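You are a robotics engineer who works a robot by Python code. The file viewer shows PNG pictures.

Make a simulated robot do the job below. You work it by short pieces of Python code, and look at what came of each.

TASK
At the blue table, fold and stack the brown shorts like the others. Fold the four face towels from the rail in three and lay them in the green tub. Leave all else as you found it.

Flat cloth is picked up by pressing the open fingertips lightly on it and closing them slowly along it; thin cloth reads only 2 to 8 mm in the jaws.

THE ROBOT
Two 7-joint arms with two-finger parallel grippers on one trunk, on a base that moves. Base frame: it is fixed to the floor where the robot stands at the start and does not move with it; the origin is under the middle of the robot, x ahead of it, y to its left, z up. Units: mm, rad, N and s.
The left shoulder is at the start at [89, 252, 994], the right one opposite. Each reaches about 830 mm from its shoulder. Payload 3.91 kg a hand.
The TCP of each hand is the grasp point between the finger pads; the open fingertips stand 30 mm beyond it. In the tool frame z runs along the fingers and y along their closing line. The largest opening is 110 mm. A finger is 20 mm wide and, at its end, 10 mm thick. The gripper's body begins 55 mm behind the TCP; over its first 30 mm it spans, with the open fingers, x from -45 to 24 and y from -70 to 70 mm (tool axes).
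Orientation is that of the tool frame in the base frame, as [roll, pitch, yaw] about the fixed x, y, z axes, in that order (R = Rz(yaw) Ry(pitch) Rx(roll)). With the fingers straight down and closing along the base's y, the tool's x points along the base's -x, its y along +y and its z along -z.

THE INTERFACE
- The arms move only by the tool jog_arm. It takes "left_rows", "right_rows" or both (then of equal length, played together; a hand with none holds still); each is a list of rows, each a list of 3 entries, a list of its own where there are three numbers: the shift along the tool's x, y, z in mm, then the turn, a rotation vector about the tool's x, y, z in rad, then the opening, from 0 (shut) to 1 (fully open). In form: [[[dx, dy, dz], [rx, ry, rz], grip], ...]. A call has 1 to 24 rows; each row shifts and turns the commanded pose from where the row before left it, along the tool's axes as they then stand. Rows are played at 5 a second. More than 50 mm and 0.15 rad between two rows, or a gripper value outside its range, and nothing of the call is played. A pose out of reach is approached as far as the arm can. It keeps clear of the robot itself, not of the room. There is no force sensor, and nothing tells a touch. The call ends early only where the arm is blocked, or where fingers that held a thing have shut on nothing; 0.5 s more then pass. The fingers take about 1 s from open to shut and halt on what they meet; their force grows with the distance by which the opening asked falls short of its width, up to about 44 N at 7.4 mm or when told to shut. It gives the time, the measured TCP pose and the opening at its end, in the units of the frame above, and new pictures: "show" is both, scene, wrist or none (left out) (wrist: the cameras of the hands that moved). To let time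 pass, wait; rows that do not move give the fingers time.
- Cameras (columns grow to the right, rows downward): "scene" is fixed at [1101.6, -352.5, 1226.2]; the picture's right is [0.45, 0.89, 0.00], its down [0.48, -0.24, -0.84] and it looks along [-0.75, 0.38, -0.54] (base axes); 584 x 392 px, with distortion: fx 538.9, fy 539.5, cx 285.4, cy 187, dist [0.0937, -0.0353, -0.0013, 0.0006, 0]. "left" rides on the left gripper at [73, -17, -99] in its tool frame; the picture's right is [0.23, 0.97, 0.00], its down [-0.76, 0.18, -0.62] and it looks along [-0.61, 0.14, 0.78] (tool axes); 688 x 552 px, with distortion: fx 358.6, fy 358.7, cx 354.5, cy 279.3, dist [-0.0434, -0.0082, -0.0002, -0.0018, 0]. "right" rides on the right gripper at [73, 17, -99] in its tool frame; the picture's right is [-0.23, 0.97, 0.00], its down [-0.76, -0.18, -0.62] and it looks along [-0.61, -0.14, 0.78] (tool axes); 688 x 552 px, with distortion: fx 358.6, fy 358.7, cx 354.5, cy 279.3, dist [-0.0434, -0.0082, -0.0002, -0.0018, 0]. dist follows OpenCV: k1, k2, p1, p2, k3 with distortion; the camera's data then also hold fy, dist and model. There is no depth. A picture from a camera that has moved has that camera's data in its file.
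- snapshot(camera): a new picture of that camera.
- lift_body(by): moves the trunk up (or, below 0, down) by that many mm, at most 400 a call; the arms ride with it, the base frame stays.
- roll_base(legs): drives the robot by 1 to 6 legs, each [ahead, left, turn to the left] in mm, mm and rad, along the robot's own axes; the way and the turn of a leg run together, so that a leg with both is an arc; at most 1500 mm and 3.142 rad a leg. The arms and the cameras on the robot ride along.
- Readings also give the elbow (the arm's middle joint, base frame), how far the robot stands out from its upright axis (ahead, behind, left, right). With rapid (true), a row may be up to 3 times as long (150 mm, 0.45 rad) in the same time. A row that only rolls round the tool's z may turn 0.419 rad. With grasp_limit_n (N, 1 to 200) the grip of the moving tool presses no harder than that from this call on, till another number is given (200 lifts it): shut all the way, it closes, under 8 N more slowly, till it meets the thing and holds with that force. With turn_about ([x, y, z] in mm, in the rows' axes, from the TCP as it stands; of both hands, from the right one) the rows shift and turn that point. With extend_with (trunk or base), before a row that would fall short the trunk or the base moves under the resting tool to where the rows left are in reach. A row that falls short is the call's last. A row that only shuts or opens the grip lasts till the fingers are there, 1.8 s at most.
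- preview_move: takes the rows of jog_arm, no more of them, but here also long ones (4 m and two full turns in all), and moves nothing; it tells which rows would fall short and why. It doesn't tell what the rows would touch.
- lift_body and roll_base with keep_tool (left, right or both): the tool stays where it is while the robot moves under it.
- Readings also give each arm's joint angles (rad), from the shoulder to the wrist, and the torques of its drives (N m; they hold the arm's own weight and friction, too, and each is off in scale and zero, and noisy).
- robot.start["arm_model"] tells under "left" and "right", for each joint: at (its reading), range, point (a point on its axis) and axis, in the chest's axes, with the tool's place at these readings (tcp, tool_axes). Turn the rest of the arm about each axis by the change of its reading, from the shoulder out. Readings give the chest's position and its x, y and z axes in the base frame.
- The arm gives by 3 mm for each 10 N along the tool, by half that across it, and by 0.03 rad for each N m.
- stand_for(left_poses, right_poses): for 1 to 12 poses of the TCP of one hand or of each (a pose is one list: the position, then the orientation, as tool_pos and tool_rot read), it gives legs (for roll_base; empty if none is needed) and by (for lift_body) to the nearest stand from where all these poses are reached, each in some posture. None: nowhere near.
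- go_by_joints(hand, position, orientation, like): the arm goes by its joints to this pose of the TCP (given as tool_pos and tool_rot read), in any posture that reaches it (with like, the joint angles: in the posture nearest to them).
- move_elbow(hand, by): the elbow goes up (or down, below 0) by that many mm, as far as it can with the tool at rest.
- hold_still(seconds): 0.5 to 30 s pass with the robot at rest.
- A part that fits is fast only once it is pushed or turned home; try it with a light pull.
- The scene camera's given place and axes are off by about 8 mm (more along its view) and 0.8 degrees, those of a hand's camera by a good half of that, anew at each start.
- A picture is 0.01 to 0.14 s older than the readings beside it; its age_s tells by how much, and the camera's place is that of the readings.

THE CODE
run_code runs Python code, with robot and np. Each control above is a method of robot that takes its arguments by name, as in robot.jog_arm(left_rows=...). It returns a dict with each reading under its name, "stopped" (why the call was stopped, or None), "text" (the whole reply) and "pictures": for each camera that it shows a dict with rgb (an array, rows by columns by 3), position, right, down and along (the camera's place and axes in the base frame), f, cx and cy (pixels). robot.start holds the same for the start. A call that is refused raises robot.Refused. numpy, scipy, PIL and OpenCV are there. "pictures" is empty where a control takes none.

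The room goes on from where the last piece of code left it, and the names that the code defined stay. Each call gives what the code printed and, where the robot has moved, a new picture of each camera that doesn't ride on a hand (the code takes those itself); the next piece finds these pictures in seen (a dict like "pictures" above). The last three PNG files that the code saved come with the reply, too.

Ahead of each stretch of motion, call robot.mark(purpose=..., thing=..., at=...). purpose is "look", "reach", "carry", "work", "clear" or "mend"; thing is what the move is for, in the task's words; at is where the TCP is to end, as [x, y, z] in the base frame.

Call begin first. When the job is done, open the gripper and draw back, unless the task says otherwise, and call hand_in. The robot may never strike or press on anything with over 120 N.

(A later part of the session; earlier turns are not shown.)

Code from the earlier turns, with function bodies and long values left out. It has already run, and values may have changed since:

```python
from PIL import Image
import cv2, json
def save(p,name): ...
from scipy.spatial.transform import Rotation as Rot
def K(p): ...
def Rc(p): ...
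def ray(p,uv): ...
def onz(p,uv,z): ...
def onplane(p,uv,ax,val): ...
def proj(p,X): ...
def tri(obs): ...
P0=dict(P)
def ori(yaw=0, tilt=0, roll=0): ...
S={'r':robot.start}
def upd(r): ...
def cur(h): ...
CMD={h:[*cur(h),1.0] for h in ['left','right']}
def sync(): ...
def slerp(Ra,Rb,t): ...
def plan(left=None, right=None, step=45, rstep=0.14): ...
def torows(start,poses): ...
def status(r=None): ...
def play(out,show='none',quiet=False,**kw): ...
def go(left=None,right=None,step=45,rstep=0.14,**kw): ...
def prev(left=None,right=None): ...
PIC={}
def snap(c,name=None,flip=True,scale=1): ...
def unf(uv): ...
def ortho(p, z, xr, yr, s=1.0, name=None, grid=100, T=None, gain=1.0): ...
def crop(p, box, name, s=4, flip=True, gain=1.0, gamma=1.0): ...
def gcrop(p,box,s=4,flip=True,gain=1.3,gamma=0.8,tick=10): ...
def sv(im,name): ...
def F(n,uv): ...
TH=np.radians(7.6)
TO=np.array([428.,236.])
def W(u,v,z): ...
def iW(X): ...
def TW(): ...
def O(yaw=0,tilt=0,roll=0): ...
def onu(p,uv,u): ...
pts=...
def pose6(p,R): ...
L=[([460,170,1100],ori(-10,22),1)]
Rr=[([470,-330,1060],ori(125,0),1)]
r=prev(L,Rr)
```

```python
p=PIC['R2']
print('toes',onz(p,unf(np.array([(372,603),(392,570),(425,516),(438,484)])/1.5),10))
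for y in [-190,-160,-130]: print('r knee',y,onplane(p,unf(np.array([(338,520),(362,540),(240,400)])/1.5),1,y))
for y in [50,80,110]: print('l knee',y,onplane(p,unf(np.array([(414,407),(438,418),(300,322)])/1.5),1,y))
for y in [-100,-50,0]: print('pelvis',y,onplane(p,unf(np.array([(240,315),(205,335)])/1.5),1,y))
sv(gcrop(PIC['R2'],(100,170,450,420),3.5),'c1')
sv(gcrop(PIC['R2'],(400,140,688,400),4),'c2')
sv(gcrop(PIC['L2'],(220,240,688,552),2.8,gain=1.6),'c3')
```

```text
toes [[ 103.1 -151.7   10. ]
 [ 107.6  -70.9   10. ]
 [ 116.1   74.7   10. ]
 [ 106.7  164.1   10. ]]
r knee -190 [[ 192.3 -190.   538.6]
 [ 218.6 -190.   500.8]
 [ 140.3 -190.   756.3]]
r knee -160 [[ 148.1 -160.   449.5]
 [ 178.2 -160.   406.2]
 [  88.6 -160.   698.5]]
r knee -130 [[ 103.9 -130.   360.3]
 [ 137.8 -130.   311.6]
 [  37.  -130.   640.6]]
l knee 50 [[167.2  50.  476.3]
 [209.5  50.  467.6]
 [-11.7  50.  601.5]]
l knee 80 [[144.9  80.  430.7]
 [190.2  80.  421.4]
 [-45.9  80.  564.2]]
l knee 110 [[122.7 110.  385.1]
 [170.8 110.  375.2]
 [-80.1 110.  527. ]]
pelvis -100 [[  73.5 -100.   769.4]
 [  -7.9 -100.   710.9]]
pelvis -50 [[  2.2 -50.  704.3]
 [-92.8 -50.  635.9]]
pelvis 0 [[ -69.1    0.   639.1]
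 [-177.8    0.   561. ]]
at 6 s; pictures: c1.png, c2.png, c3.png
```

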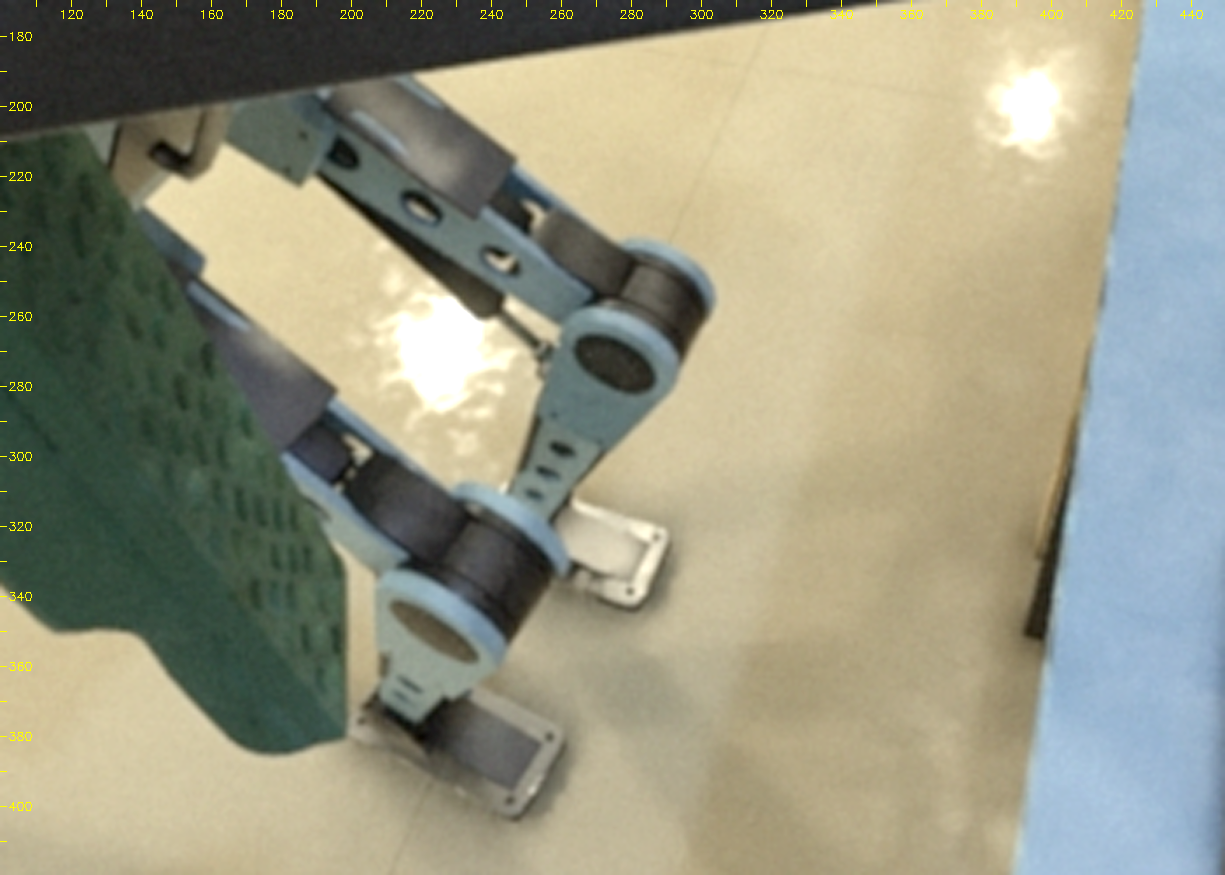

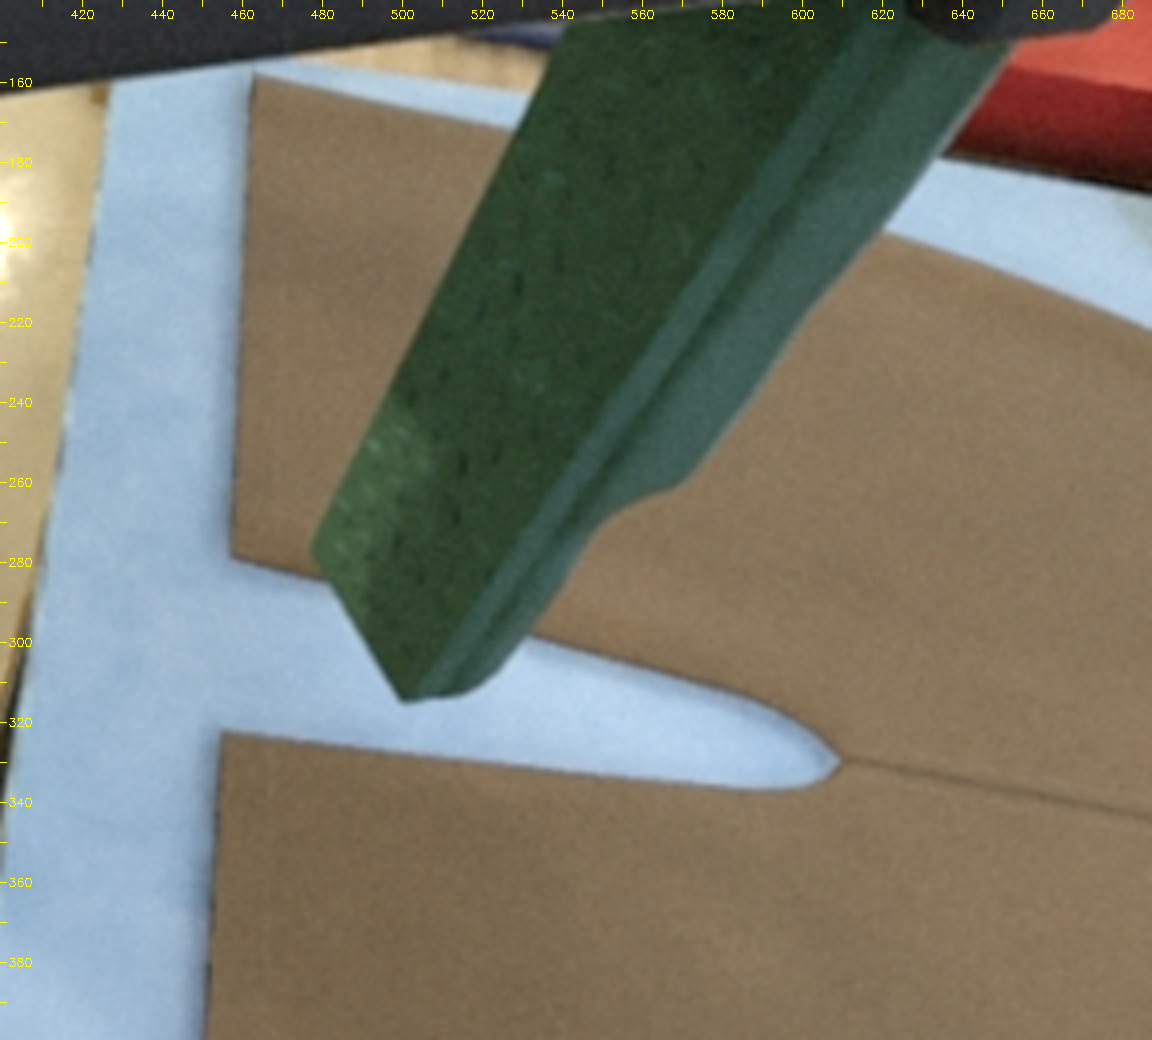

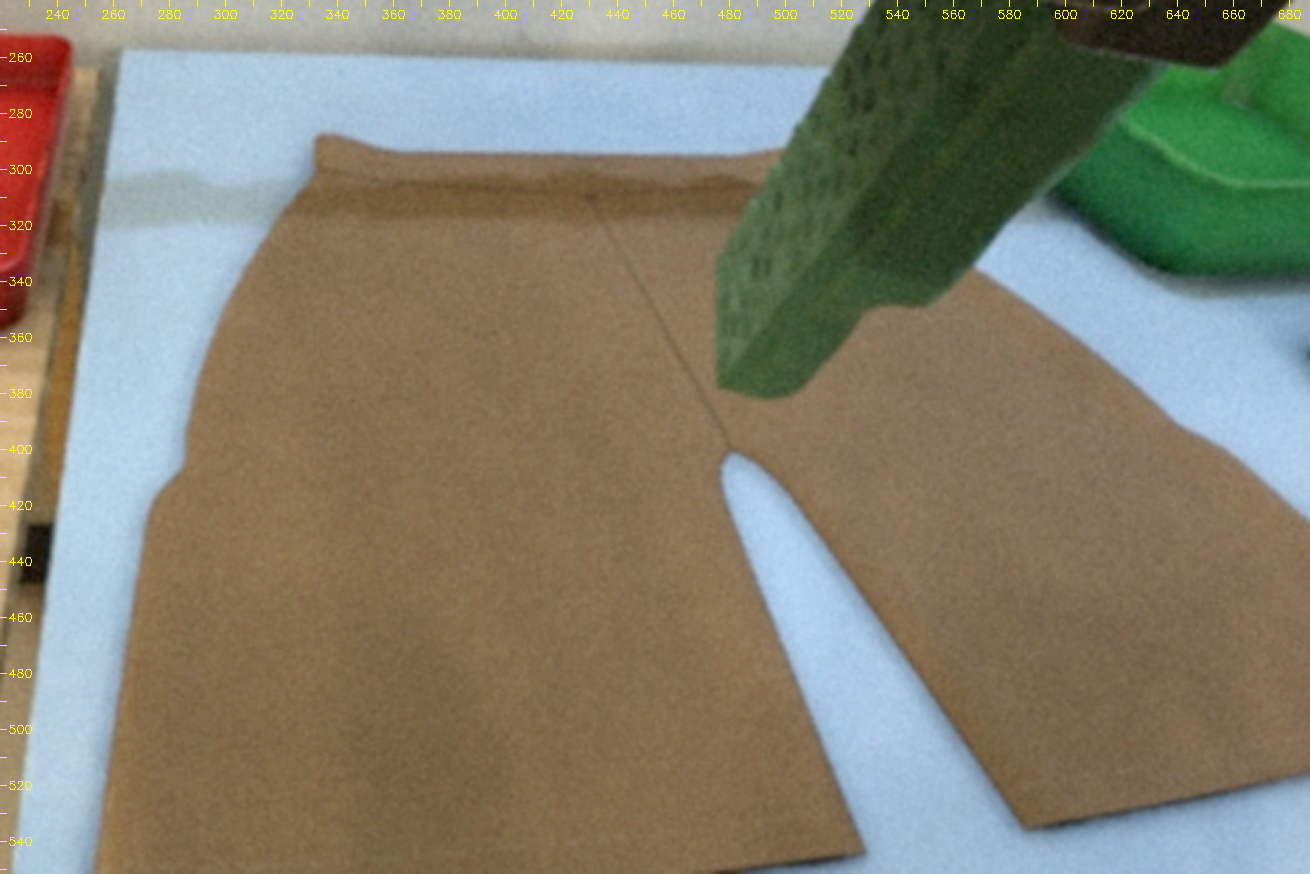

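```python
from scipy.optimize import least_squares
MOUNT={'left':dict(position=np.array([73,-17,-99.]),right=[0.23,0.97,0],down=[-0.76,0.18,-0.62],along=[-0.61,0.14,0.78]),
       'right':dict(position=np.array([73,17,-99.]),right=[-0.23,0.97,0],down=[-0.76,-0.18,-0.62],along=[-0.61,-0.14,0.78])}
for h in MOUNT:
    m=dict(PIC['L0']);m.update(MOUNT[h]);MOUNT[h]=m
    print(h,unf(proj(m,[[x,y,30] for y in (-55,55) for x in (-10,10)])))
def cam_of(n): return {'L':'left','R':'right','S':'scene'}[n[0]]
def corr(p,c):
    q=dict(p); R=Rc(p); q['position']=np.array(p['position'])+R@c[3:6]
    R2=R@Rot.from_rotvec(c[:3]).as_matrix(); q['right'],q['down'],q['along']=R2.T; return q
def f_(uv): return tuple(unf(uv))
OBS={'A':[('L0',(367.5,137)),('R2',f_((463.3,157.8)))],
'B':[('L0',(29.5,111.5)),('L2',f_((528,544))),('R2',f_((457,279)))],
'C':[('R0',(502.5,261.5)),('L2',f_((586,535))),('R2',f_((454.5,322.3)))],
'D':[('R0',(194,351)),('R1',f_((437,485)))],
'E':[('R1',f_((177.5,472.5))),('L2',f_((481,400.5))),('R2',f_((610,329.5))),('S0',(358,318))],
'FL':[('R1',f_((16.5,368.5))),('L1',f_((217.5,488.7))),('L2',f_((263.5,257)))],
'G':[('R1',f_((70.5,385.5))),('L1',f_((292,532))),('L2',f_((333,287.5)))],
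'H':[('R1',f_((259,327.5))),('L1',f_((473,547)))],
'tubFL':[('R1',f_((315.3,256.7))),('L1',f_((524,490.7)))],
'pinkf':[('L1',f_((531.3,402))),('S0',(360,315))],
'creamf':[('L1',f_((518,392.7))),('S0',(430,232))],
}
CAL={c:np.zeros(6) for c in ['left','right','scene']}
def bundle(OBS,extra=None,verbose=True):
    names=list(OBS); pics=sorted({n for o in OBS.values() for n,_ in o if n[0]!='S'})
    X0=[tri([(PIC[n],np.array(uv)) for n,uv in OBS[k]])[0] for k in names]
    cs=['left','right','scene']
    def un(x):
        C={c:x[6*i:6*i+6] for i,c in enumerate(cs)}; D={n:x[18+6*i:24+6*i] for i,n in enumerate(pics)}
        X=dict(zip(names,x[18+6*len(pics):].reshape(-1,3))); return C,D,X
    def res(x):
        C,D,X=un(x); r=[]
        cams={n:corr(PIC[n],C[cam_of(n)]+D.get(n,0)) for n in {n for o in OBS.values() for n,_ in o}}
        for k in names:
            for n,uv in OBS[k]: r+=list((proj(cams[n],X[k])[0]-uv)/0.8)
        for c in cs:
            s=(0.010,6) if c=='scene' else (0.007,3.5)
            r+=list(C[c][:3]/s[0])+list(C[c][3:]/s[1])
        for n in pics: r+=list(D[n][:3]/0.003)+list(D[n][3:]/1.5)
        if extra: r+=list(extra(X,C))
        return np.array(r)
    s=least_squares(res,np.r_[np.zeros(18+6*len(pics)),np.ravel(X0)],x_scale='jac',loss='soft_l1')
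    C,D,X=un(s.x)
    if verbose:
        for c in cs: print(c,np.degrees(C[c][:3]).round(2).tolist(),C[c][3:])
        for k in names: print(k,iW(X[k]),[np.round(proj(corr(PIC[n],C[cam_of(n)]+D.get(n,0)),X[k])[0]-uv,1).tolist() for n,uv in OBS[k]])
    return C,D,X
C,D,X=bundle(OBS,extra=lambda X,C:[(X[k][2]-X['FL'][2]-3)/2 for k in 'ABCE']+[(X['D'][2]-X['FL'][2]-5)/3])
```

```text
left [[468.9 330.8]
 [468.7 376.5]
 [219.3 281.4]
 [199.6 318.4]]
right [[446.1 281.4]
 [466.  318.5]
 [196.7 330.7]
 [196.9 376.2]]
left [-0.73, -0.24, 0.03] [-1.1  0.5  0.4]
right [0.35, 0.51, -0.01] [ 3.  -1.  12.7]
scene [0.33, -0.15, 0.02] [-2.6 -4.1  0.2]
A [ 66.2 -27.4 759.9] [[0.0, -0.0], [0.0, -0.1]]
B [  67.3 -310.6  758.3] [[-0.0, -0.0], [-0.1, 0.1], [-0.1, 0.2]]
C [  67.2 -380.8  760. ] [[-0.2, -0.1], [0.1, 0.1], [-0.1, 0.2]]
D [  66.6 -665.2  762.6] [[0.3, 0.0], [-0.4, -0.0]]
E [ 256.6 -345.3  759.5] [[0.8, 0.5], [-0.1, -0.3], [0.1, -0.4], [-0.0, -0.0]]
FL [706.8   2.5 756.6] [[-0.1, -0.4], [-0.3, 0.2], [0.3, 0.1]]
G [ 547.4 -152.2  771.9] [[-0.1, -0.2], [0.1, 0.1], [-0.1, 0.0]]
H [ 552.4 -544.   762.2] [[0.2, 0.4], [-0.0, -0.4]]
tubFL [ 652.8 -737.   847.4] [[-0.1, -0.3], [0.0, 0.2]]
pinkf [ 489.6 -576.1 1092.5] [[0.2, 0.0], [-0.0, -0.0]]
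creamf [ 482.9 -537.4 1107.6] [[-0.2, -0.1], [0.0, -0.0]]
at 6 s; pictures: none, as the robot has not moved
```

```python
TIP={'left':[(475.4,333.5),(476.1,377.3),(217.1,283.1),(198.5,317.8)],'right':[(477.2,276.8),(500.2,315.2),(198.8,332.7),(198.8,380.6)]}
TP=np.array([[x,y,30] for y in (-55,55) for x in (-10,10)],float)
def tipres(C,s=1.5):
    r=[]
    for h in TIP: r+=list((unf(proj(corr(MOUNT[h],C[h]),TP))-np.array(TIP[h])).ravel()/s)
    return r
flat=lambda X:[(X[k][2]-X['FL'][2]-3)/2 for k in 'ABCE']+[(X['D'][2]-X['FL'][2]-5)/3]
C,D,X=bundle(OBS,extra=lambda X,C:flat(X)+tipres(C))
print(np.array(tipres(C,1)).reshape(-1,2))
CAL=C
def CP(n): return corr(PIC[n],CAL[cam_of(n)])
# own arm model
AM=robot.start['arm_model']
def fk(h,q,full=False):
    m=AM[h]; R=np.eye(3); t=np.zeros(3); pts=[];axs=[]
    for i in range(7):
        a=np.array(m['axis'][i]);p=np.array(m['point'][i])
        pts.append(R@p+t);axs.append(R@a)
        Ri=Rot.from_rotvec(a/np.linalg.norm(a)*(q[i]-m['at'][i])).as_matrix()
        t=R@(p-Ri@p)+t; R=R@Ri
    T=np.array(m['tool_axes']).T
    return (R@np.array(m['tcp'])+t,R@T,np.array(pts),np.array(axs))
def chest_now():
    r=S['r']; return np.array(r['chest position']),np.array(r['chest axes']).T
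cp,cR=chest_now()
for h in ['left','right']:
    p,R,pts,_=fk(h,S['r'][h+'_joint angles']); print(cp+cR@p,cur(h)[0],np.abs(cR@R-cur(h)[1]).max(),cp+cR@pts[3])
```

```text
left [-0.56, -0.42, -0.04] [ 2.1 -1.5  3.7]
right [0.54, 0.34, -0.09] [ 6.1 -1.6 16.3]
scene [0.28, -0.12, 0.0] [-2.4 -2.8  0.6]
A [ 66.3 -25.6 756.1] [[0.0, 0.0], [0.1, -0.0]]
B [  67.4 -309.5  754.9] [[-0.0, 0.1], [-0.1, -0.1], [-0.3, 0.2]]
C [  67.2 -379.8  756.8] [[-0.3, -0.3], [0.0, 0.1], [-0.4, 0.3]]
D [  68.  -664.   758.6] [[0.3, 0.1], [-0.4, -0.1]]
E [ 256.8 -344.4  756.4] [[0.6, 0.3], [0.0, -0.1], [0.3, -0.5], [-0.0, -0.0]]
FL [704.7   1.2 753. ] [[0.0, -0.3], [-0.3, 0.1], [0.2, 0.2]]
G [ 546.8 -152.2  768.3] [[-0.0, -0.1], [0.1, 0.0], [-0.1, 0.1]]
H [ 550.3 -542.7  759.1] [[0.2, 0.4], [-0.0, -0.3]]
tubFL [ 649.  -734.4  844.1] [[-0.1, -0.3], [0.0, 0.2]]
pinkf [ 488.4 -574.3 1088.4] [[0.1, 0.0], [-0.0, -0.0]]
creamf [ 481.5 -534.7 1103.6] [[-0.0, -0.0], [0.0, -0.0]]
[[-0.5 -1.4]
 [-0.5  1.5]
 [ 1.5 -1.5]
 [-0.3  1.7]
 [-1.4 -1.3]
 [ 0.2  1.6]
 [-0.  -2.7]
 [ 0.3  1.2]]
[ 460.   170.4 1099.1] [ 460.3  170.4 1099. ] 0.0015227808802589782 [ 328.7  444.3 1124.9]
[ 470.  -330.  1060.1] [ 470.  -329.9 1059.7] 0.00014577153873085447 [ 265.6 -511.6 1108.6]
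at 6 s; pictures: none, as the robot has not moved
```

```python
ZT=753.
def base_now():
    x,y,a=S['r']['robot x, y, heading']; return np.array([x,y,0.]),a
def stand(u,v,hd): return W(u,v,0),TH+np.radians(hd)
def Rz(a): return Rot.from_euler('z',a).as_matrix()
def equiv(st,p,R):
    b,a=base_now(); D=Rz(a-st[1]); return b+D@(np.array(p)-st[0]),D@R
def prev_at(seq):
    # seq: list of (stand, leftpose or None, rightpose or None)
    L=[(*equiv(s,*l),1) if l else None for s,l,r in seq]; Rr=[(*equiv(s,*r),1) if r else None for s,l,r in seq]
    return prev(L,Rr)
def tipz(R): # height of the TCP above the lowest fingertip corner (shut)
    return -(30*R[2,2]-10*abs(R[2,0]))
def G(u,v,z,R):
    # TCP such that the middle of the fingertips is over (u,v), lowest corner at z
    p=W(u,v,0)-30*R[:,2]; p[2]=z+tipz(R); return p,R
for uc,hd,v0,v1,tl,tr in [(-200,25,-690,-380,0,25),(-220,25,-690,-380,0,30),(-220,25,-690,-380,-10,30),(-200,15,-690,-380,-10,30)]:
    s0=stand(uc,v0,hd);s1=stand(uc,v1,hd)
    RL=O(0,tl);RR=O(0,tr)
    print(uc,hd,v0,v1,tl,tr)
    prev_at([(s0,G(90,-640,ZT+120,RL),G(525,-520,ZT+100,RR)),(s0,G(90,-640,ZT,RL),G(525,-520,ZT,RR)),(s0,G(90,-500,ZT+160,RL),G(525,-490,ZT+90,RR)),(s1,G(90,-50,ZT+10,RL),G(525,-170,ZT+10,RR))])
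```

```text
-200 25 -690 -380 0 25
left hand would fall short: row 1, 2, 3, 4 (row 1: the arm would meet the robot's body; short by 337.0 mm and 0.436 rad; another posture of the arm reaches the last pose; with extend_with the robot looks for a place from which the rows are in reach)
-220 25 -690 -380 0 30
left hand would fall short: row 1, 2, 3, 4 (row 1: the arm would meet the robot's body; short by 336.0 mm and 0.436 rad; another posture of the arm reaches the last pose; with extend_with the robot looks for a place from which the rows are in reach)
-220 25 -690 -380 -10 30
left hand would fall short: row 1, 2, 3, 4 (row 1: the arm would meet the robot's body; short by 335.0 mm and 0.559 rad; another posture of the arm reaches the last pose; with extend_with the robot looks for a place from which the rows are in reach)
-200 15 -690 -380 -10 30
left hand would fall short: row 1, 2, 3 (row 1: the arm would meet the robot's body; short by 295.0 mm and 0.524 rad; another posture of the arm reaches the last pose; with extend_with the robot looks for a place from which the rows are in reach)
at 6 s; pictures: scene
```

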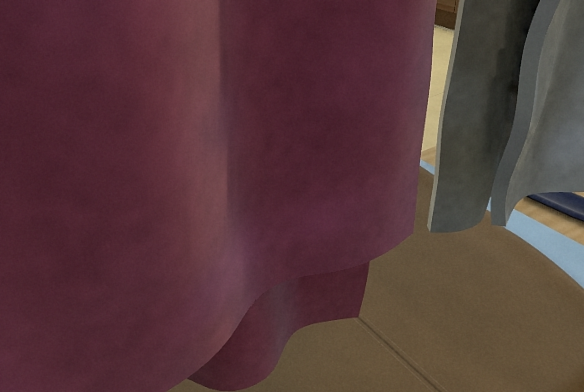

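```python
def ok(left=None,right=None):
    out=plan(left,right,1e4,3.0)
    t=robot.preview_move(**{h+'_rows':torows(CMD[h],out[h]) for h in out})['text']
    return t
import re
def short(t):
    if 'every row' in t: return 'ok'
    m=re.search(r'short by ([\d.]+) mm and ([\d.]+)',t); why='B' if 'body' in t else ('J' if 'joint' in t else 'R')
    return why+(m.group(1).split('.')[0] if m else '?')
for z in [783,900]:
  for tilt in [0,-20]:
    print('z',z,'tilt',tilt)
    for x in [400,350,300,250]:
        R=ori(-25,tilt)
        print(x,[short(ok(left=[([450,y if y>0 else 0,z],R,1),([x,y,z],R,1)])) for y in [350,250,150,50,-50,-150]])
```

```text
z 783 tilt 0
400 ['ok', 'ok', 'ok', 'ok', 'ok', 'ok']
350 ['ok', 'ok', 'ok', 'ok', 'ok', 'ok']
300 ['J25', 'J45', 'J23', 'ok', 'ok', 'ok']
250 ['J75', 'J95', 'J74', 'ok', 'ok', 'B21']
z 783 tilt -20
400 ['ok', 'ok', 'ok', 'ok', 'ok', 'B19']
350 ['ok', 'ok', 'ok', 'ok', 'ok', 'B11']
300 ['ok', 'ok', 'ok', 'ok', 'ok', 'B19']
250 ['J24', 'J33', 'ok', 'ok', 'ok', 'B29']
z 900 tilt 0
400 ['ok', 'ok', 'ok', 'ok', 'ok', 'B7']
350 ['ok', 'ok', 'ok', 'ok', 'ok', 'B11']
300 ['J5', 'J26', 'B23', 'B23', 'B26', 'B36']
250 ['J55', 'J77', 'B73', 'B74', 'B77', 'B94']
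z 900 tilt -20
400 ['ok', 'ok', 'ok', 'ok', 'ok', 'B40']
350 ['ok', 'ok', 'ok', 'ok', 'ok', 'B45']
300 ['ok', 'ok', 'ok', 'ok', 'ok', 'B42']
250 ['J12', 'J21', 'B47', 'B47', 'B49', 'B63']
at 6 s; pictures: scene
```

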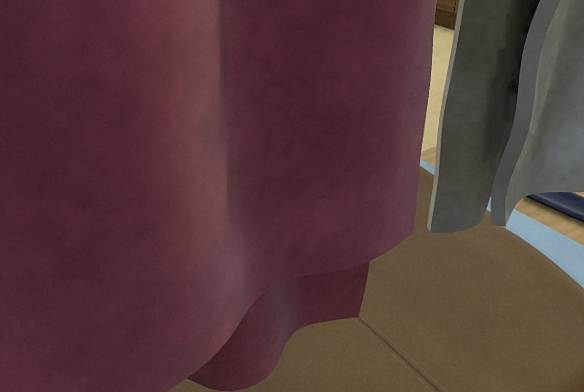

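```python
VC=-345
def ok_at(seq):
    L=[(*equiv(s,*l),1) if l else None for s,l,r in seq]; Rr=[(*equiv(s,*r),1) if r else None for s,l,r in seq]
    return ok(L,Rr)
for uc,hd,v0,dv,tl,tr,yr in [(-260,25,-700,260,-10,38,8),(-250,30,-740,260,-10,35,8),(-240,35,-770,260,-10,35,8),(-240,35,-770,260,0,35,5),(-230,40,-810,260,0,35,5)]:
    s0=stand(uc,v0,hd);s1=stand(uc,v0+dv,hd)
    RL=O(0,tl);RR=O(yr,tr)
    print(uc,hd,v0,dv,tl,tr,ok_at([(s0,G(150,-560,ZT+120,RL),G(470,-560,ZT+100,RR)),(s0,G(92,-640,ZT+60,RL),G(505,-522,ZT+60,RR)),(s0,G(92,-640,ZT,RL),G(505,-522,ZT,RR)),(s0,G(92,VC-130,ZT+130,RL),G(505,VC-130,ZT+70,RR)),(s1,G(92,VC+270,ZT+10,RL),G(505,VC+155,ZT+10,RR))]))
```

```text
-260 25 -700 260 -10 38 every row is in reach
-250 30 -740 260 -10 35 every row is in reach
-240 35 -770 260 -10 35 every row is in reach
-240 35 -770 260 0 35 every row is in reach
-230 40 -810 260 0 35 every row is in reach
at 6 s; pictures: scene
```

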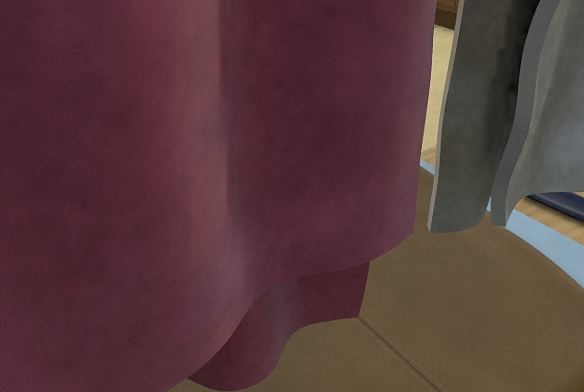

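```python
print('R0 legs',iW(onz(CP('R0'),[(100,68),(163,175),(535,17),(28,65)],0)))
print('R0 brown leg up',[iW(onz(CP('R0'),[(0,78),(0,20),(28,65)],z)) for z in (100,200,300)])
print('R2 leg',iW(onz(CP('R2'),unf(np.array([(72,795),(594,528)])/1.5),0)))
print('robot',iW([0,0,0]))
a=ortho(CP('R0'),0,(-900,500),(-1900,300),0.5,None,grid=200,T=TW(),gain=1.5)
b=ortho(CP('R2'),0,(-900,500),(-1900,300),0.5,None,grid=200,T=TW(),gain=1.2)
c=ortho(CP('R1'),0,(-400,1000),(-1900,300),0.5,None,grid=200,T=TW(),gain=1.2)
sv(a,'c1');sv(b,'c2');sv(c,'c3')
```

```text
R0 legs [[ -237.5 -1049.8    -0. ]
 [   49.1 -1080.8     0. ]
 [   40.3   -47.6     0. ]
 [ -322.  -1217.6     0. ]]
R0 brown leg up [array([[ -312.5, -1223.7,   100. ],
       [ -400. , -1128.3,   100. ],
       [ -301.6, -1137.3,   100. ]]), array([[ -290.8, -1133.7,   200. ],
       [ -368.4, -1049.1,   200. ],
       [ -281.1, -1057.1,   200. ]]), array([[ -269.2, -1043.6,   300. ],
       [ -336.8,  -969.9,   300. ],
       [ -260.7,  -976.9,   300. ]])]
R2 leg [[-785.2 -834.4    0. ]
 [  46.1  -59.8    0. ]]
robot [-455.5 -177.3    0. ]
at 6 s; pictures: c1.png, c2.png, c3.png
```

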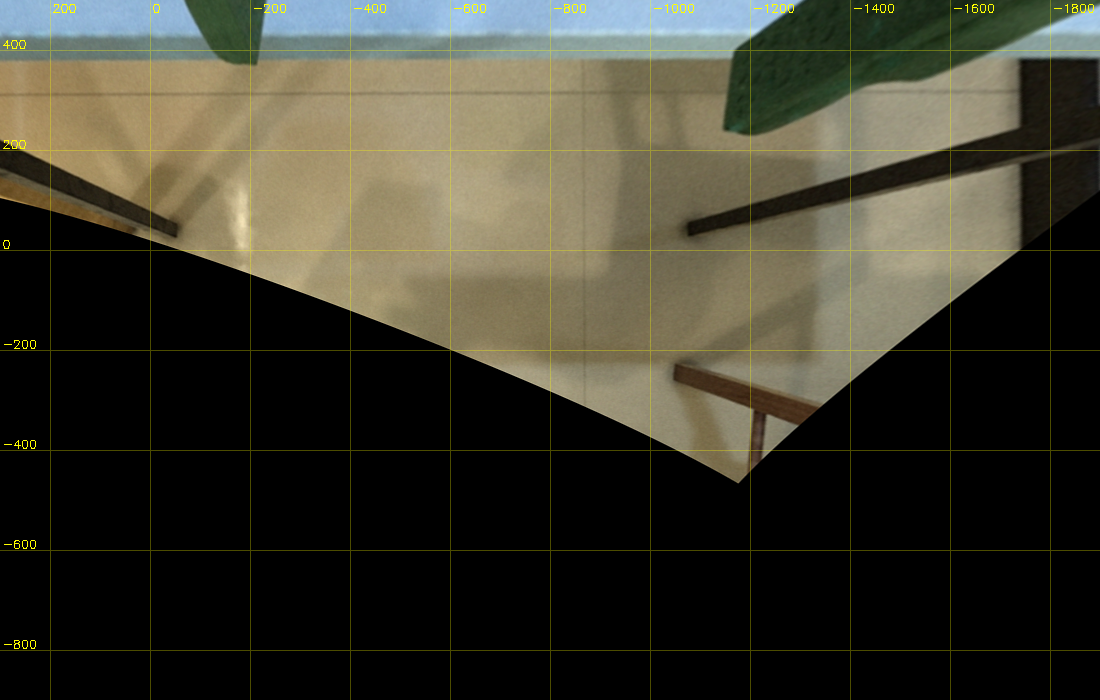

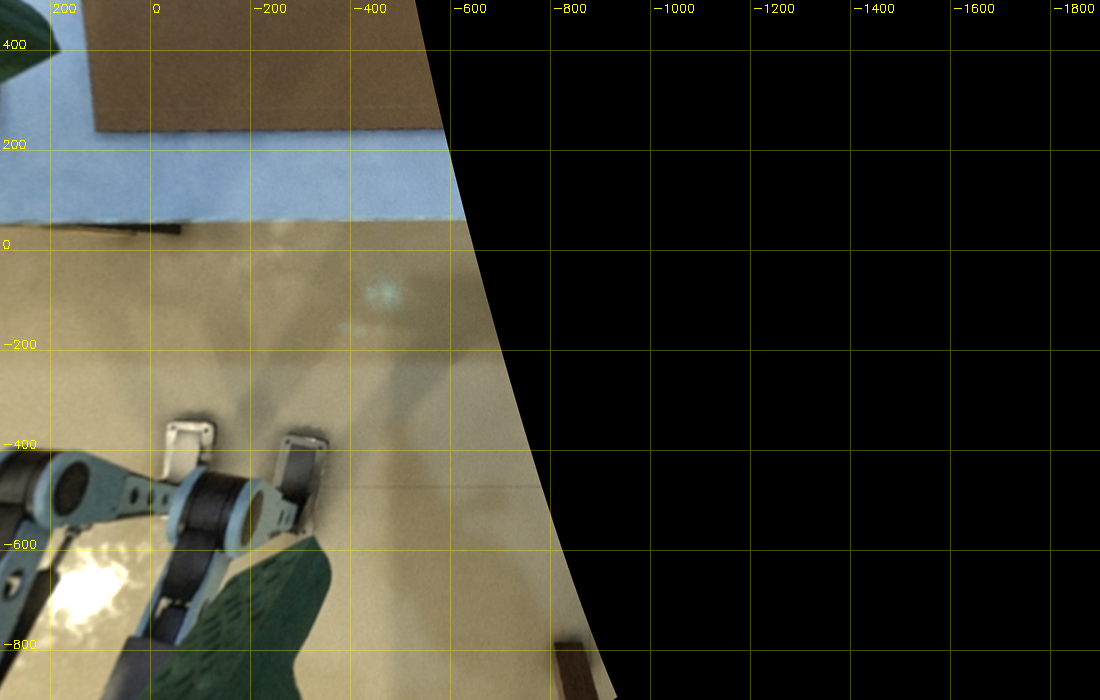

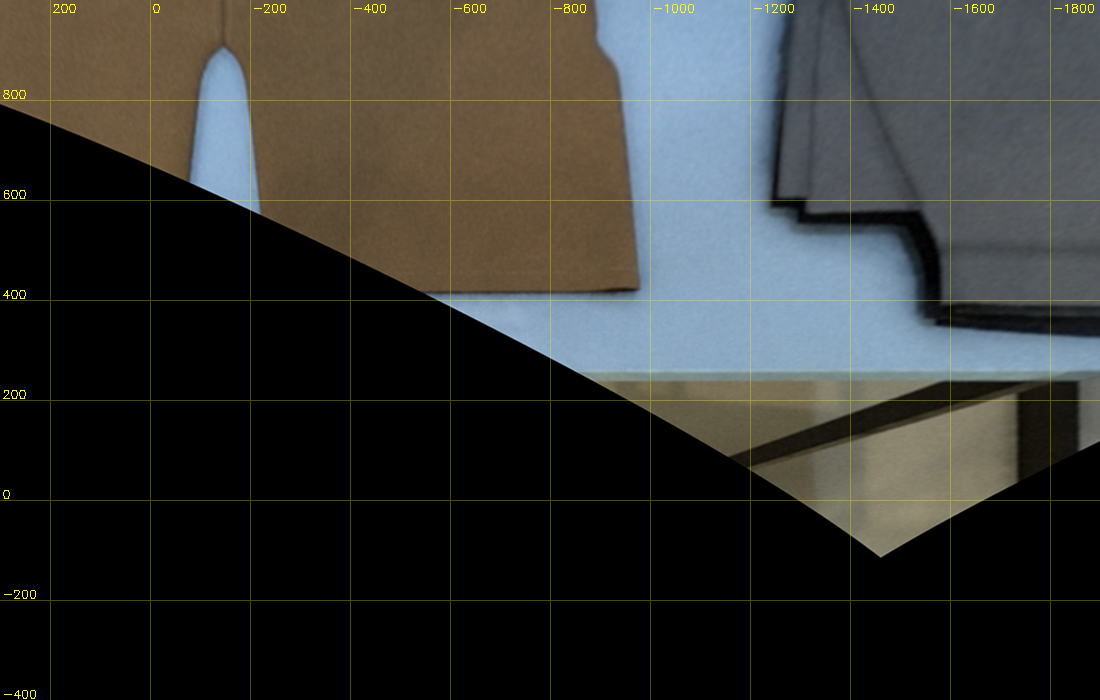

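```python
Rr=[([470,-330,1070],ori(15,0),1),([470,-340,1100],ori(-100,15),1)]
t=ok(None,Rr);print(t)
if 'every row' in t:
    robot.mark(purpose='look',thing='floor room right of the blue table',at=Rr[-1][0])
    go(None,Rr)
    snap('right','R3',scale=1.5)
```

```text
right hand would fall short: row 2 (row 2: joint 1, 6 at its end (1 is at the shoulder); short by 18.0 mm and 1.012 rad; another posture of the arm reaches the last pose; with extend_with the robot looks for a place from which the rows are in reach)
at 6 s; pictures: scene
```

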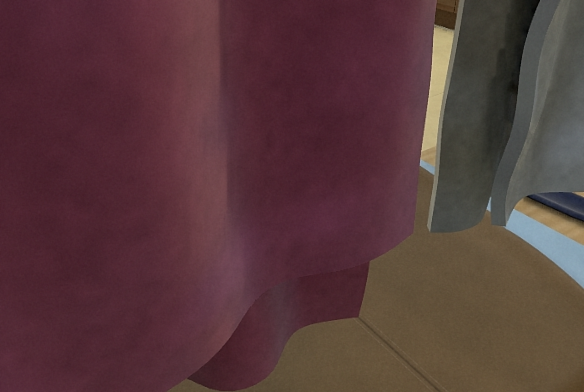

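```python
for z,t_ in [(1000,12),(980,12),(1000,5),(1020,0)]:
    Rr=[([460,-340,(1060+z)/2],ori(15,0),1),([440,-360,z],ori(-100,t_),1)]
    t=ok(None,Rr);print(z,t_,t)
    if 'every row' in t:
        robot.mark(purpose='look',thing='floor room right of the blue table',at=Rr[-1][0])
        go(None,Rr)
        snap('right','R3',scale=1.5)
        break
```

```text
1000 12 every row is in reach
left [ 460.   170.4 1099.4] err [ 0.   0.4 -0.6] rot err 0.004 w 110.1 q [2.66, 0.7, -1.2, 1.92, 1.8, -1.88, 1.11] elb [327.9, 445.0, 1124.9]
right [ 439.8 -360.4 1000.1] err [-0.2 -0.4  0.1] rot err 0.003 w 110.1 q [2.82, 1.08, -1.73, 1.94, 1.88, -2.01, 2.6] elb [240.0, -531.9, 1097.0]
t 12.6 base [-0.2, -1.5, -0.001] chest [72.7, -0.1, 1005.9] trunk [-253.0, 262.0] stopped None
at 13 s; pictures: scene, R3.png
```

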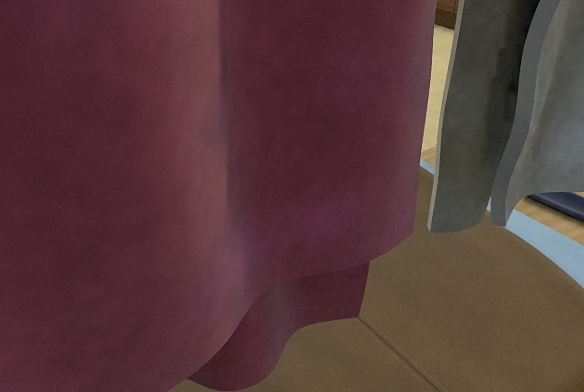

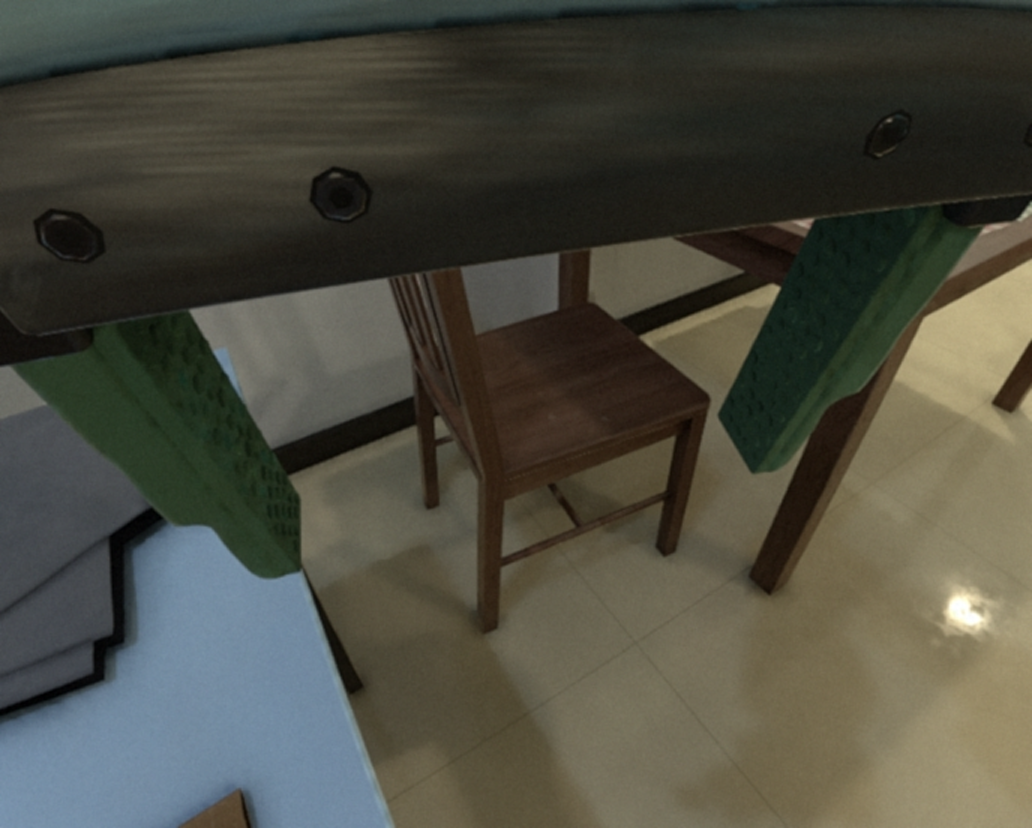

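```python
p=CP('R3')
def px(*a): return unf(np.array(a,float)/1.5)
print('floor',iW(onz(p,px((488,632),(667,555),(431,507),(770,594),(1008,410),(353,692)),0)))
def onv(p,uv,v):
    d=ray(p,uv); o=np.array(p['position'],float); n=np.array([-np.sin(TH),np.cos(TH),0])
    t=(v-iW(o)[1])/(d@n); return iW(o+d*t[:,None])
print('post',onv(p,px((490,480),(470,380),(445,272)),-1045))
print('seat',onv(p,px((708,403)),-1010))
for z in (720,760):print('dining',iW(onz(p,px((690,236),(775,262),(960,272),(1030,235),(920,318)),z)))
print('cam',iW(p['position']))
sv(gcrop(PIC['R3'],(0,220,220,552),3,gamma=0.7),'c1')
ortho(p,780,(-100,400),(-1200,-600),2,'c2',grid=50,T=TW(),gain=1.5)
ortho(CP('R1'),780,(-50,450),(-1200,-600),2,'c3',grid=50,T=TW(),gain=1.5)
```

```text
floor [[ -233.  -1033.2     0. ]
 [ -674.8  -977.      0. ]
 [ -272.7 -1400.9     0. ]
 [ -790.7  -784.2     0. ]
 [-1885.5  -791.7     0. ]
 [   52.8 -1062.4     0. ]]
post [[ -274.4 -1045.    432.7]
 [ -257.8 -1045.    639.1]
 [ -240.7 -1045.    799.6]]
seat [[ -724.6 -1010.    409. ]]
dining [[ -679.7 -1085.6   720. ]
 [ -710.1  -950.4   720. ]
 [ -899.5  -787.9   720. ]
 [-1138.8  -790.5   720. ]
 [ -728.3  -752.8   720. ]]
dining [[ -604.5 -1021.3   760. ]
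 [ -631.4  -901.5   760. ]
 [ -799.1  -757.5   760. ]
 [-1011.   -759.9   760. ]
 [ -647.5  -726.5   760. ]]
cam [ -22.  -522.9 1069.7]
at 13 s; pictures: c1.png, c2.png, c3.png
```

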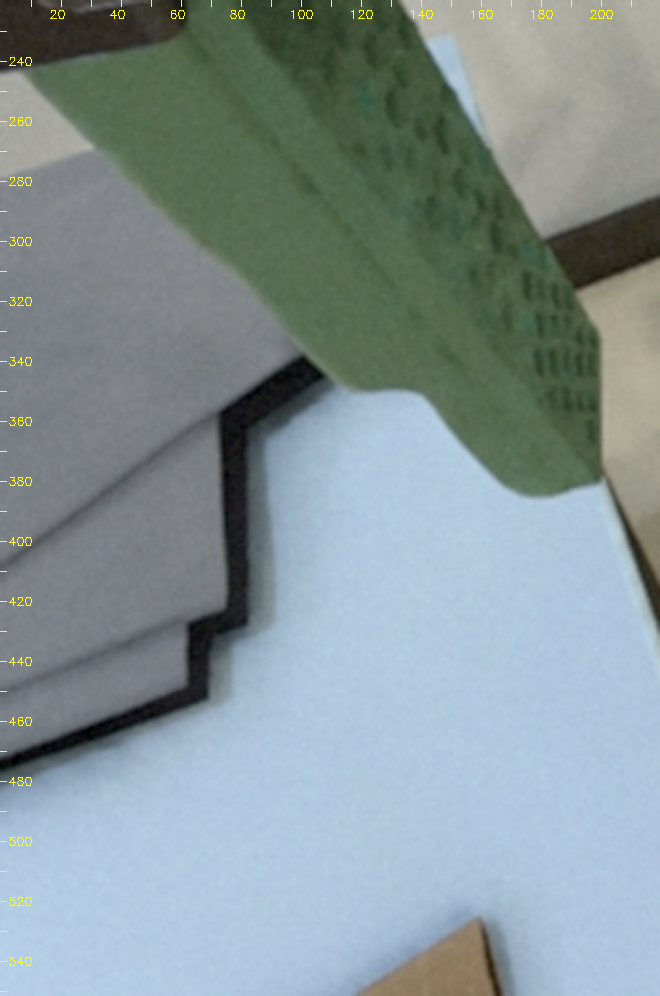

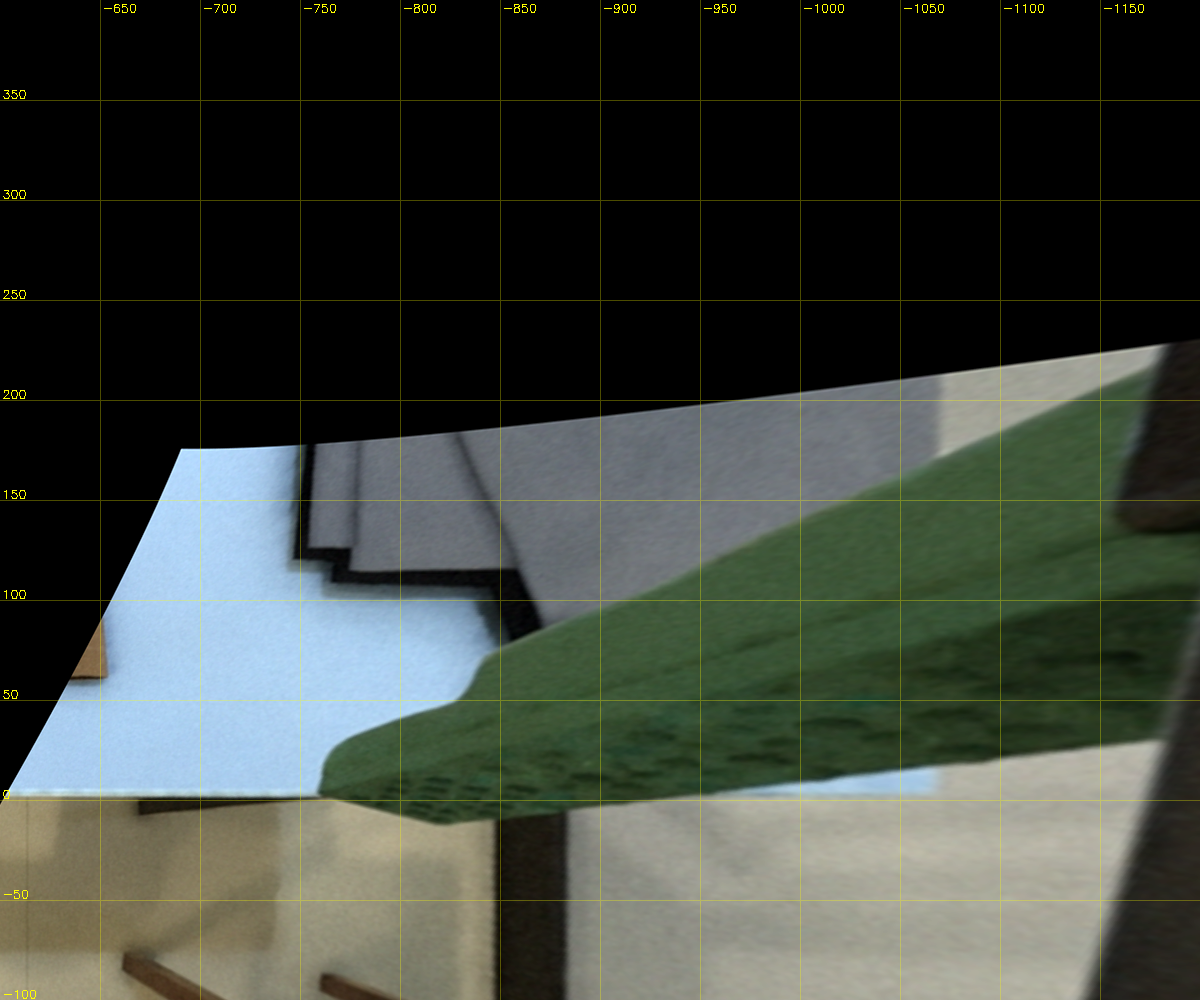

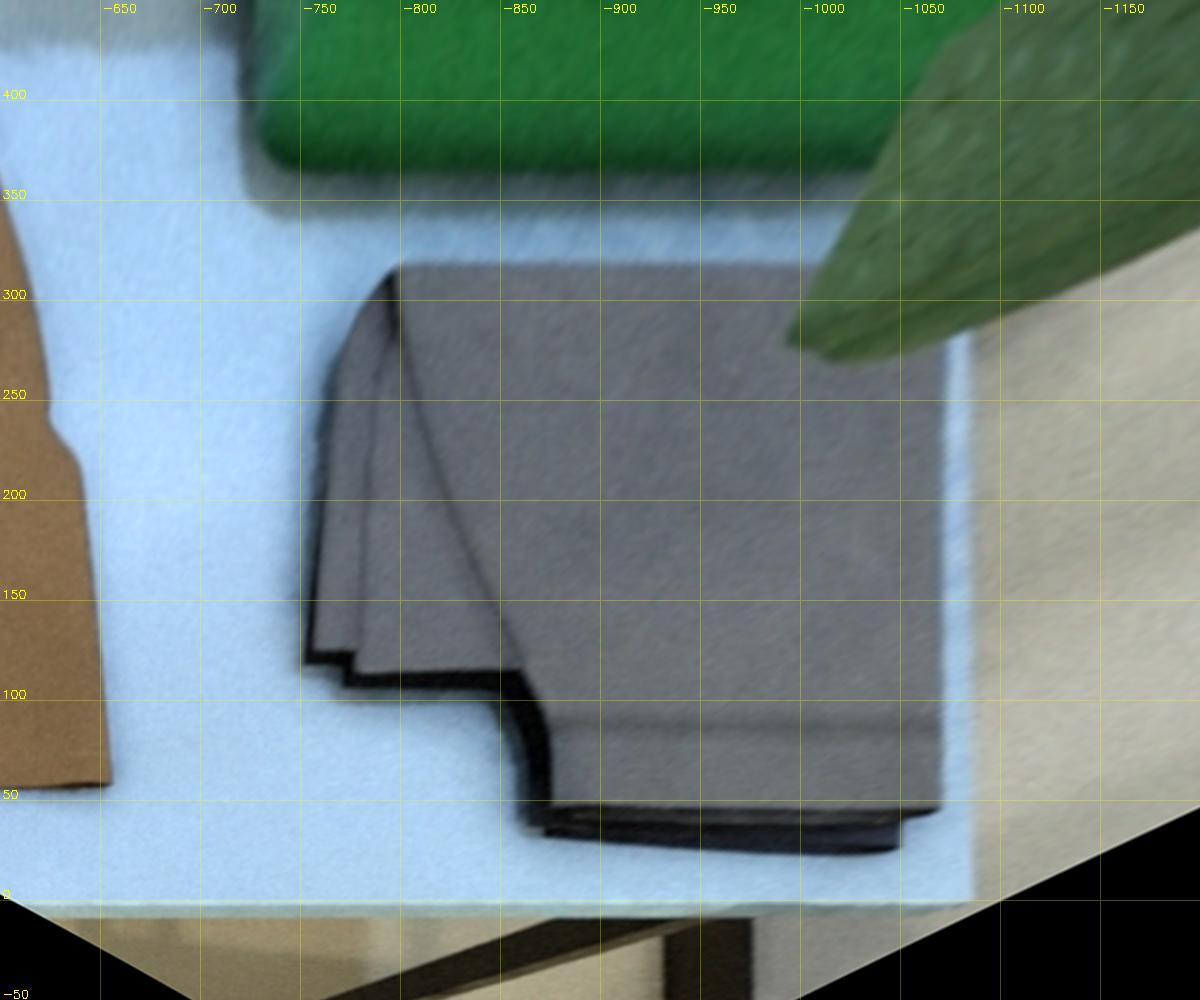

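```python
ortho(CP('R2'),0,(-1100,300),(-900,1300),0.5,'c1',grid=200,T=TW(),gain=1.1)
for uc,hd,v0,dv,tl,yl,tr in [(-255,-25,-290,270,35,-5,0),(-255,-25,-300,280,30,-5,0),(-255,-25,-300,280,35,-5,-10),(-265,-25,-300,280,35,-5,0),(-255,-30,-270,280,35,-5,0)]:
    s0=stand(uc,v0,hd);s1=stand(uc,v0+dv,hd)
    RL=O(yl,tl);RR=O(0,tr)
    print(uc,hd,v0,dv,tl,tr,ok_at([(s0,G(400,-420,ZT+160,RL),G(100,-620,ZT+160,O(-50,0))),(s0,G(505,-522,ZT+50,RL),G(92,-640,ZT+60,RR)),(s0,G(505,-522,ZT,RL),G(92,-640,ZT,RR)),(s0,G(505,VC-dv/2,ZT+55,RL),G(92,VC-dv/2,ZT+140,RR)),(s1,G(505,VC+155,ZT+10,RL),G(92,VC+275,ZT+10,RR)),(s1,G(505,VC+190,ZT+60,RL),G(110,VC+300,ZT+60,RR))]))
```

```text
-255 -25 -290 270 35 0 every row is in reach
-255 -25 -300 280 30 0 every row is in reach
-255 -25 -300 280 35 -10 every row is in reach
-265 -25 -300 280 35 0 every row is in reach
-255 -30 -270 280 35 0 every row is in reach
at 13 s; pictures: scene, c1.png
```

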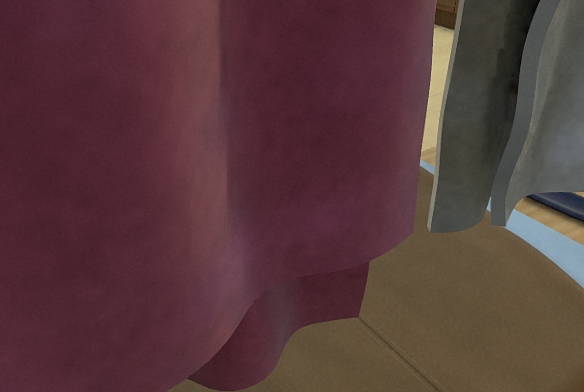

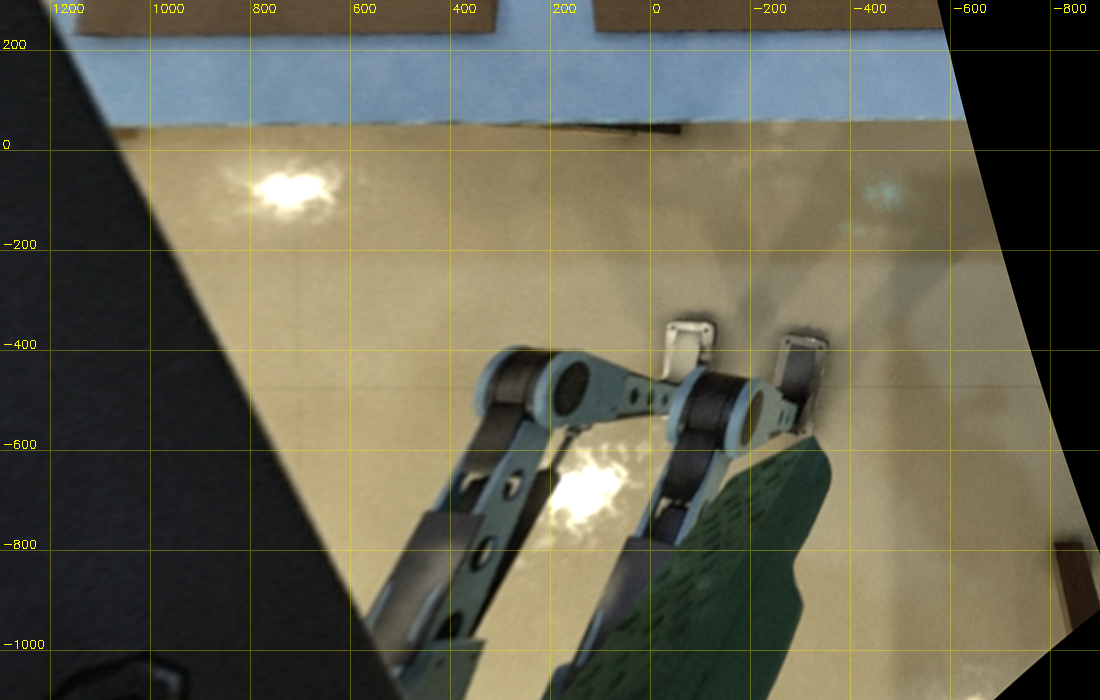

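```python
def leg_to(st):
    b,a=base_now(); d=Rz(-a)@(st[0]-b); th=st[1]-a
    if abs(th)>1e-4:
        V=np.array([[np.sin(th),-(1-np.cos(th))],[1-np.cos(th),np.sin(th)]])/th
        d=np.linalg.solve(V,d[:2])
    return [float(d[0]),float(d[1]),float(th)]
def where():
    b,a=base_now(); print('stand',iW(b)[:2],'heading %.1f'%np.degrees(a-TH))
    for h in ['left','right']:
        p,R=cur(h); print(h,'tcp',iW(p),'tip',iW(p+30*R[:,2]),'elbow',iW(S['r'][h+'_elbow']))
def roll(st,**kw):
    b0,a0=base_now()
    r=upd(robot.roll_base(legs=[leg_to(st)],**kw))
    if r['stopped']: print(r['text'])
    sync(); where(); print('t',r['time_s'],'stopped',r['stopped'],r['left_width'],r['right_width']); return r
RL=O(-5,30);RR=O(0,0)
robot.mark(purpose='reach',thing='brown shorts',at=G(505,-522,ZT,RL)[0].tolist())
r=roll(stand(-255,-300,-25))
print(r['text'])
```

```text
stand [-251.4 -298.8] heading -25.1
left tcp [ 234.6 -340.8 1099.5] tip [ 243.9 -347.3 1071.7] elbow [ 232.4  -35.9 1125. ]
right tcp [  -8.6 -812.5 1000.4] tip [ -12.3 -817.6  971.1] elbow [-262.1 -883.2 1097. ]
t 14.7 stopped None 110.1 110.1
time_s: 14.7
left_tool_pos: [705.6, -70.8, 1099.5]
left_tool_rot: [3.138, 0.386, 2.658]
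left_width: 110.1
left_joint angles: [2.662, 0.698, -1.204, 1.916, 1.803, -1.881, 1.11]
left_joint torques: [14.08, -2.65, 7.88, -3.09, -0.56, 0.31, -0.07]
left_elbow: [663.1, 231.2, 1125.0]
right_tool_pos: [526.9, -570.5, 1000.4]
right_tool_rot: [-3.14, 0.211, 1.093]
right_width: 110.1
right_joint angles: [2.822, 1.082, -1.731, 1.939, 1.876, -2.011, 2.594]
right_joint torques: [10.14, -4.77, 5.79, -2.25, -0.13, -0.09, 0.0]
right_elbow: [285.0, -674.1, 1097.0]
trunk travel left (down, up): [-253.0, 261.0]
robot x, y, heading: [218.3, -93.4, -0.305]
stands out: [520.0, 320.0, 520.0, 600.0]
chest position: [285.3, -116.5, 1005.8]
chest axes: [[0.7708, -0.2432, -0.5888], [0.301, 0.9536, 0.0001], [0.5615, -0.1773, 0.8083]]
at 15 s; pictures: scene
```

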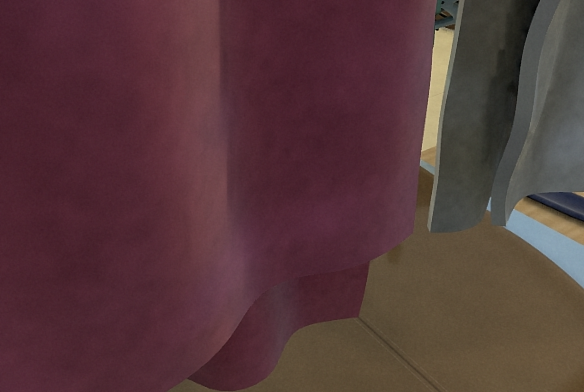

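```python
g0=46/110
L=[(*G(505,-522,ZT+55,RL),g0)];Rr=[(*G(94,-639,ZT+55,RR),g0)]
print(ok(L,Rr))
go(L,Rr);where()
snap('left','L4',scale=1.5);snap('right','R4',scale=1.5)
a=ortho(CP('L4'),ZT+6,(400,700),(-700,-380),2,None,grid=50,T=TW(),gain=1.6)
b=ortho(CP('R4'),ZT+4,(0,300),(-800,-480),2,None,grid=50,T=TW(),gain=1.3)
sv(np.hstack([a,b]),'c1')
```

```text
every row is in reach
left [ 983.  -214.8  838.9] err [ 0.4  0.5 -0.1] rot err 0.005 w 46.1 q [2.22, 0.11, -1.56, 0.81, 1.11, -1.34, 1.1] elb [698.0, 24.1, 997.0]
right [ 606.1 -384.8  838.4] err [0.4 0.2 0.4] rot err 0.006 w 46.1 q [2.39, 0.72, -1.68, 2.05, 1.7, -1.52, 0.88] elb [418.8, -630.0, 1039.0]
t 18.4 base [218.7, -93.7, -0.305] chest [285.6, -116.7, 1003.5] trunk [-253.0, 261.0] stopped None
stand [-251.1 -299.1] heading -25.1
left tcp [ 490.5 -520.2  838.9] tip [ 505.4 -521.7  812.9] elbow [ 239.6 -245.7  997. ]
right tcp [  94.4 -638.9  838.4] tip [  94.5 -638.9  808.4] elbow [-123.7 -857.2 1039. ]
at 18 s; pictures: scene, L4.png, R4.png, c1.png
```

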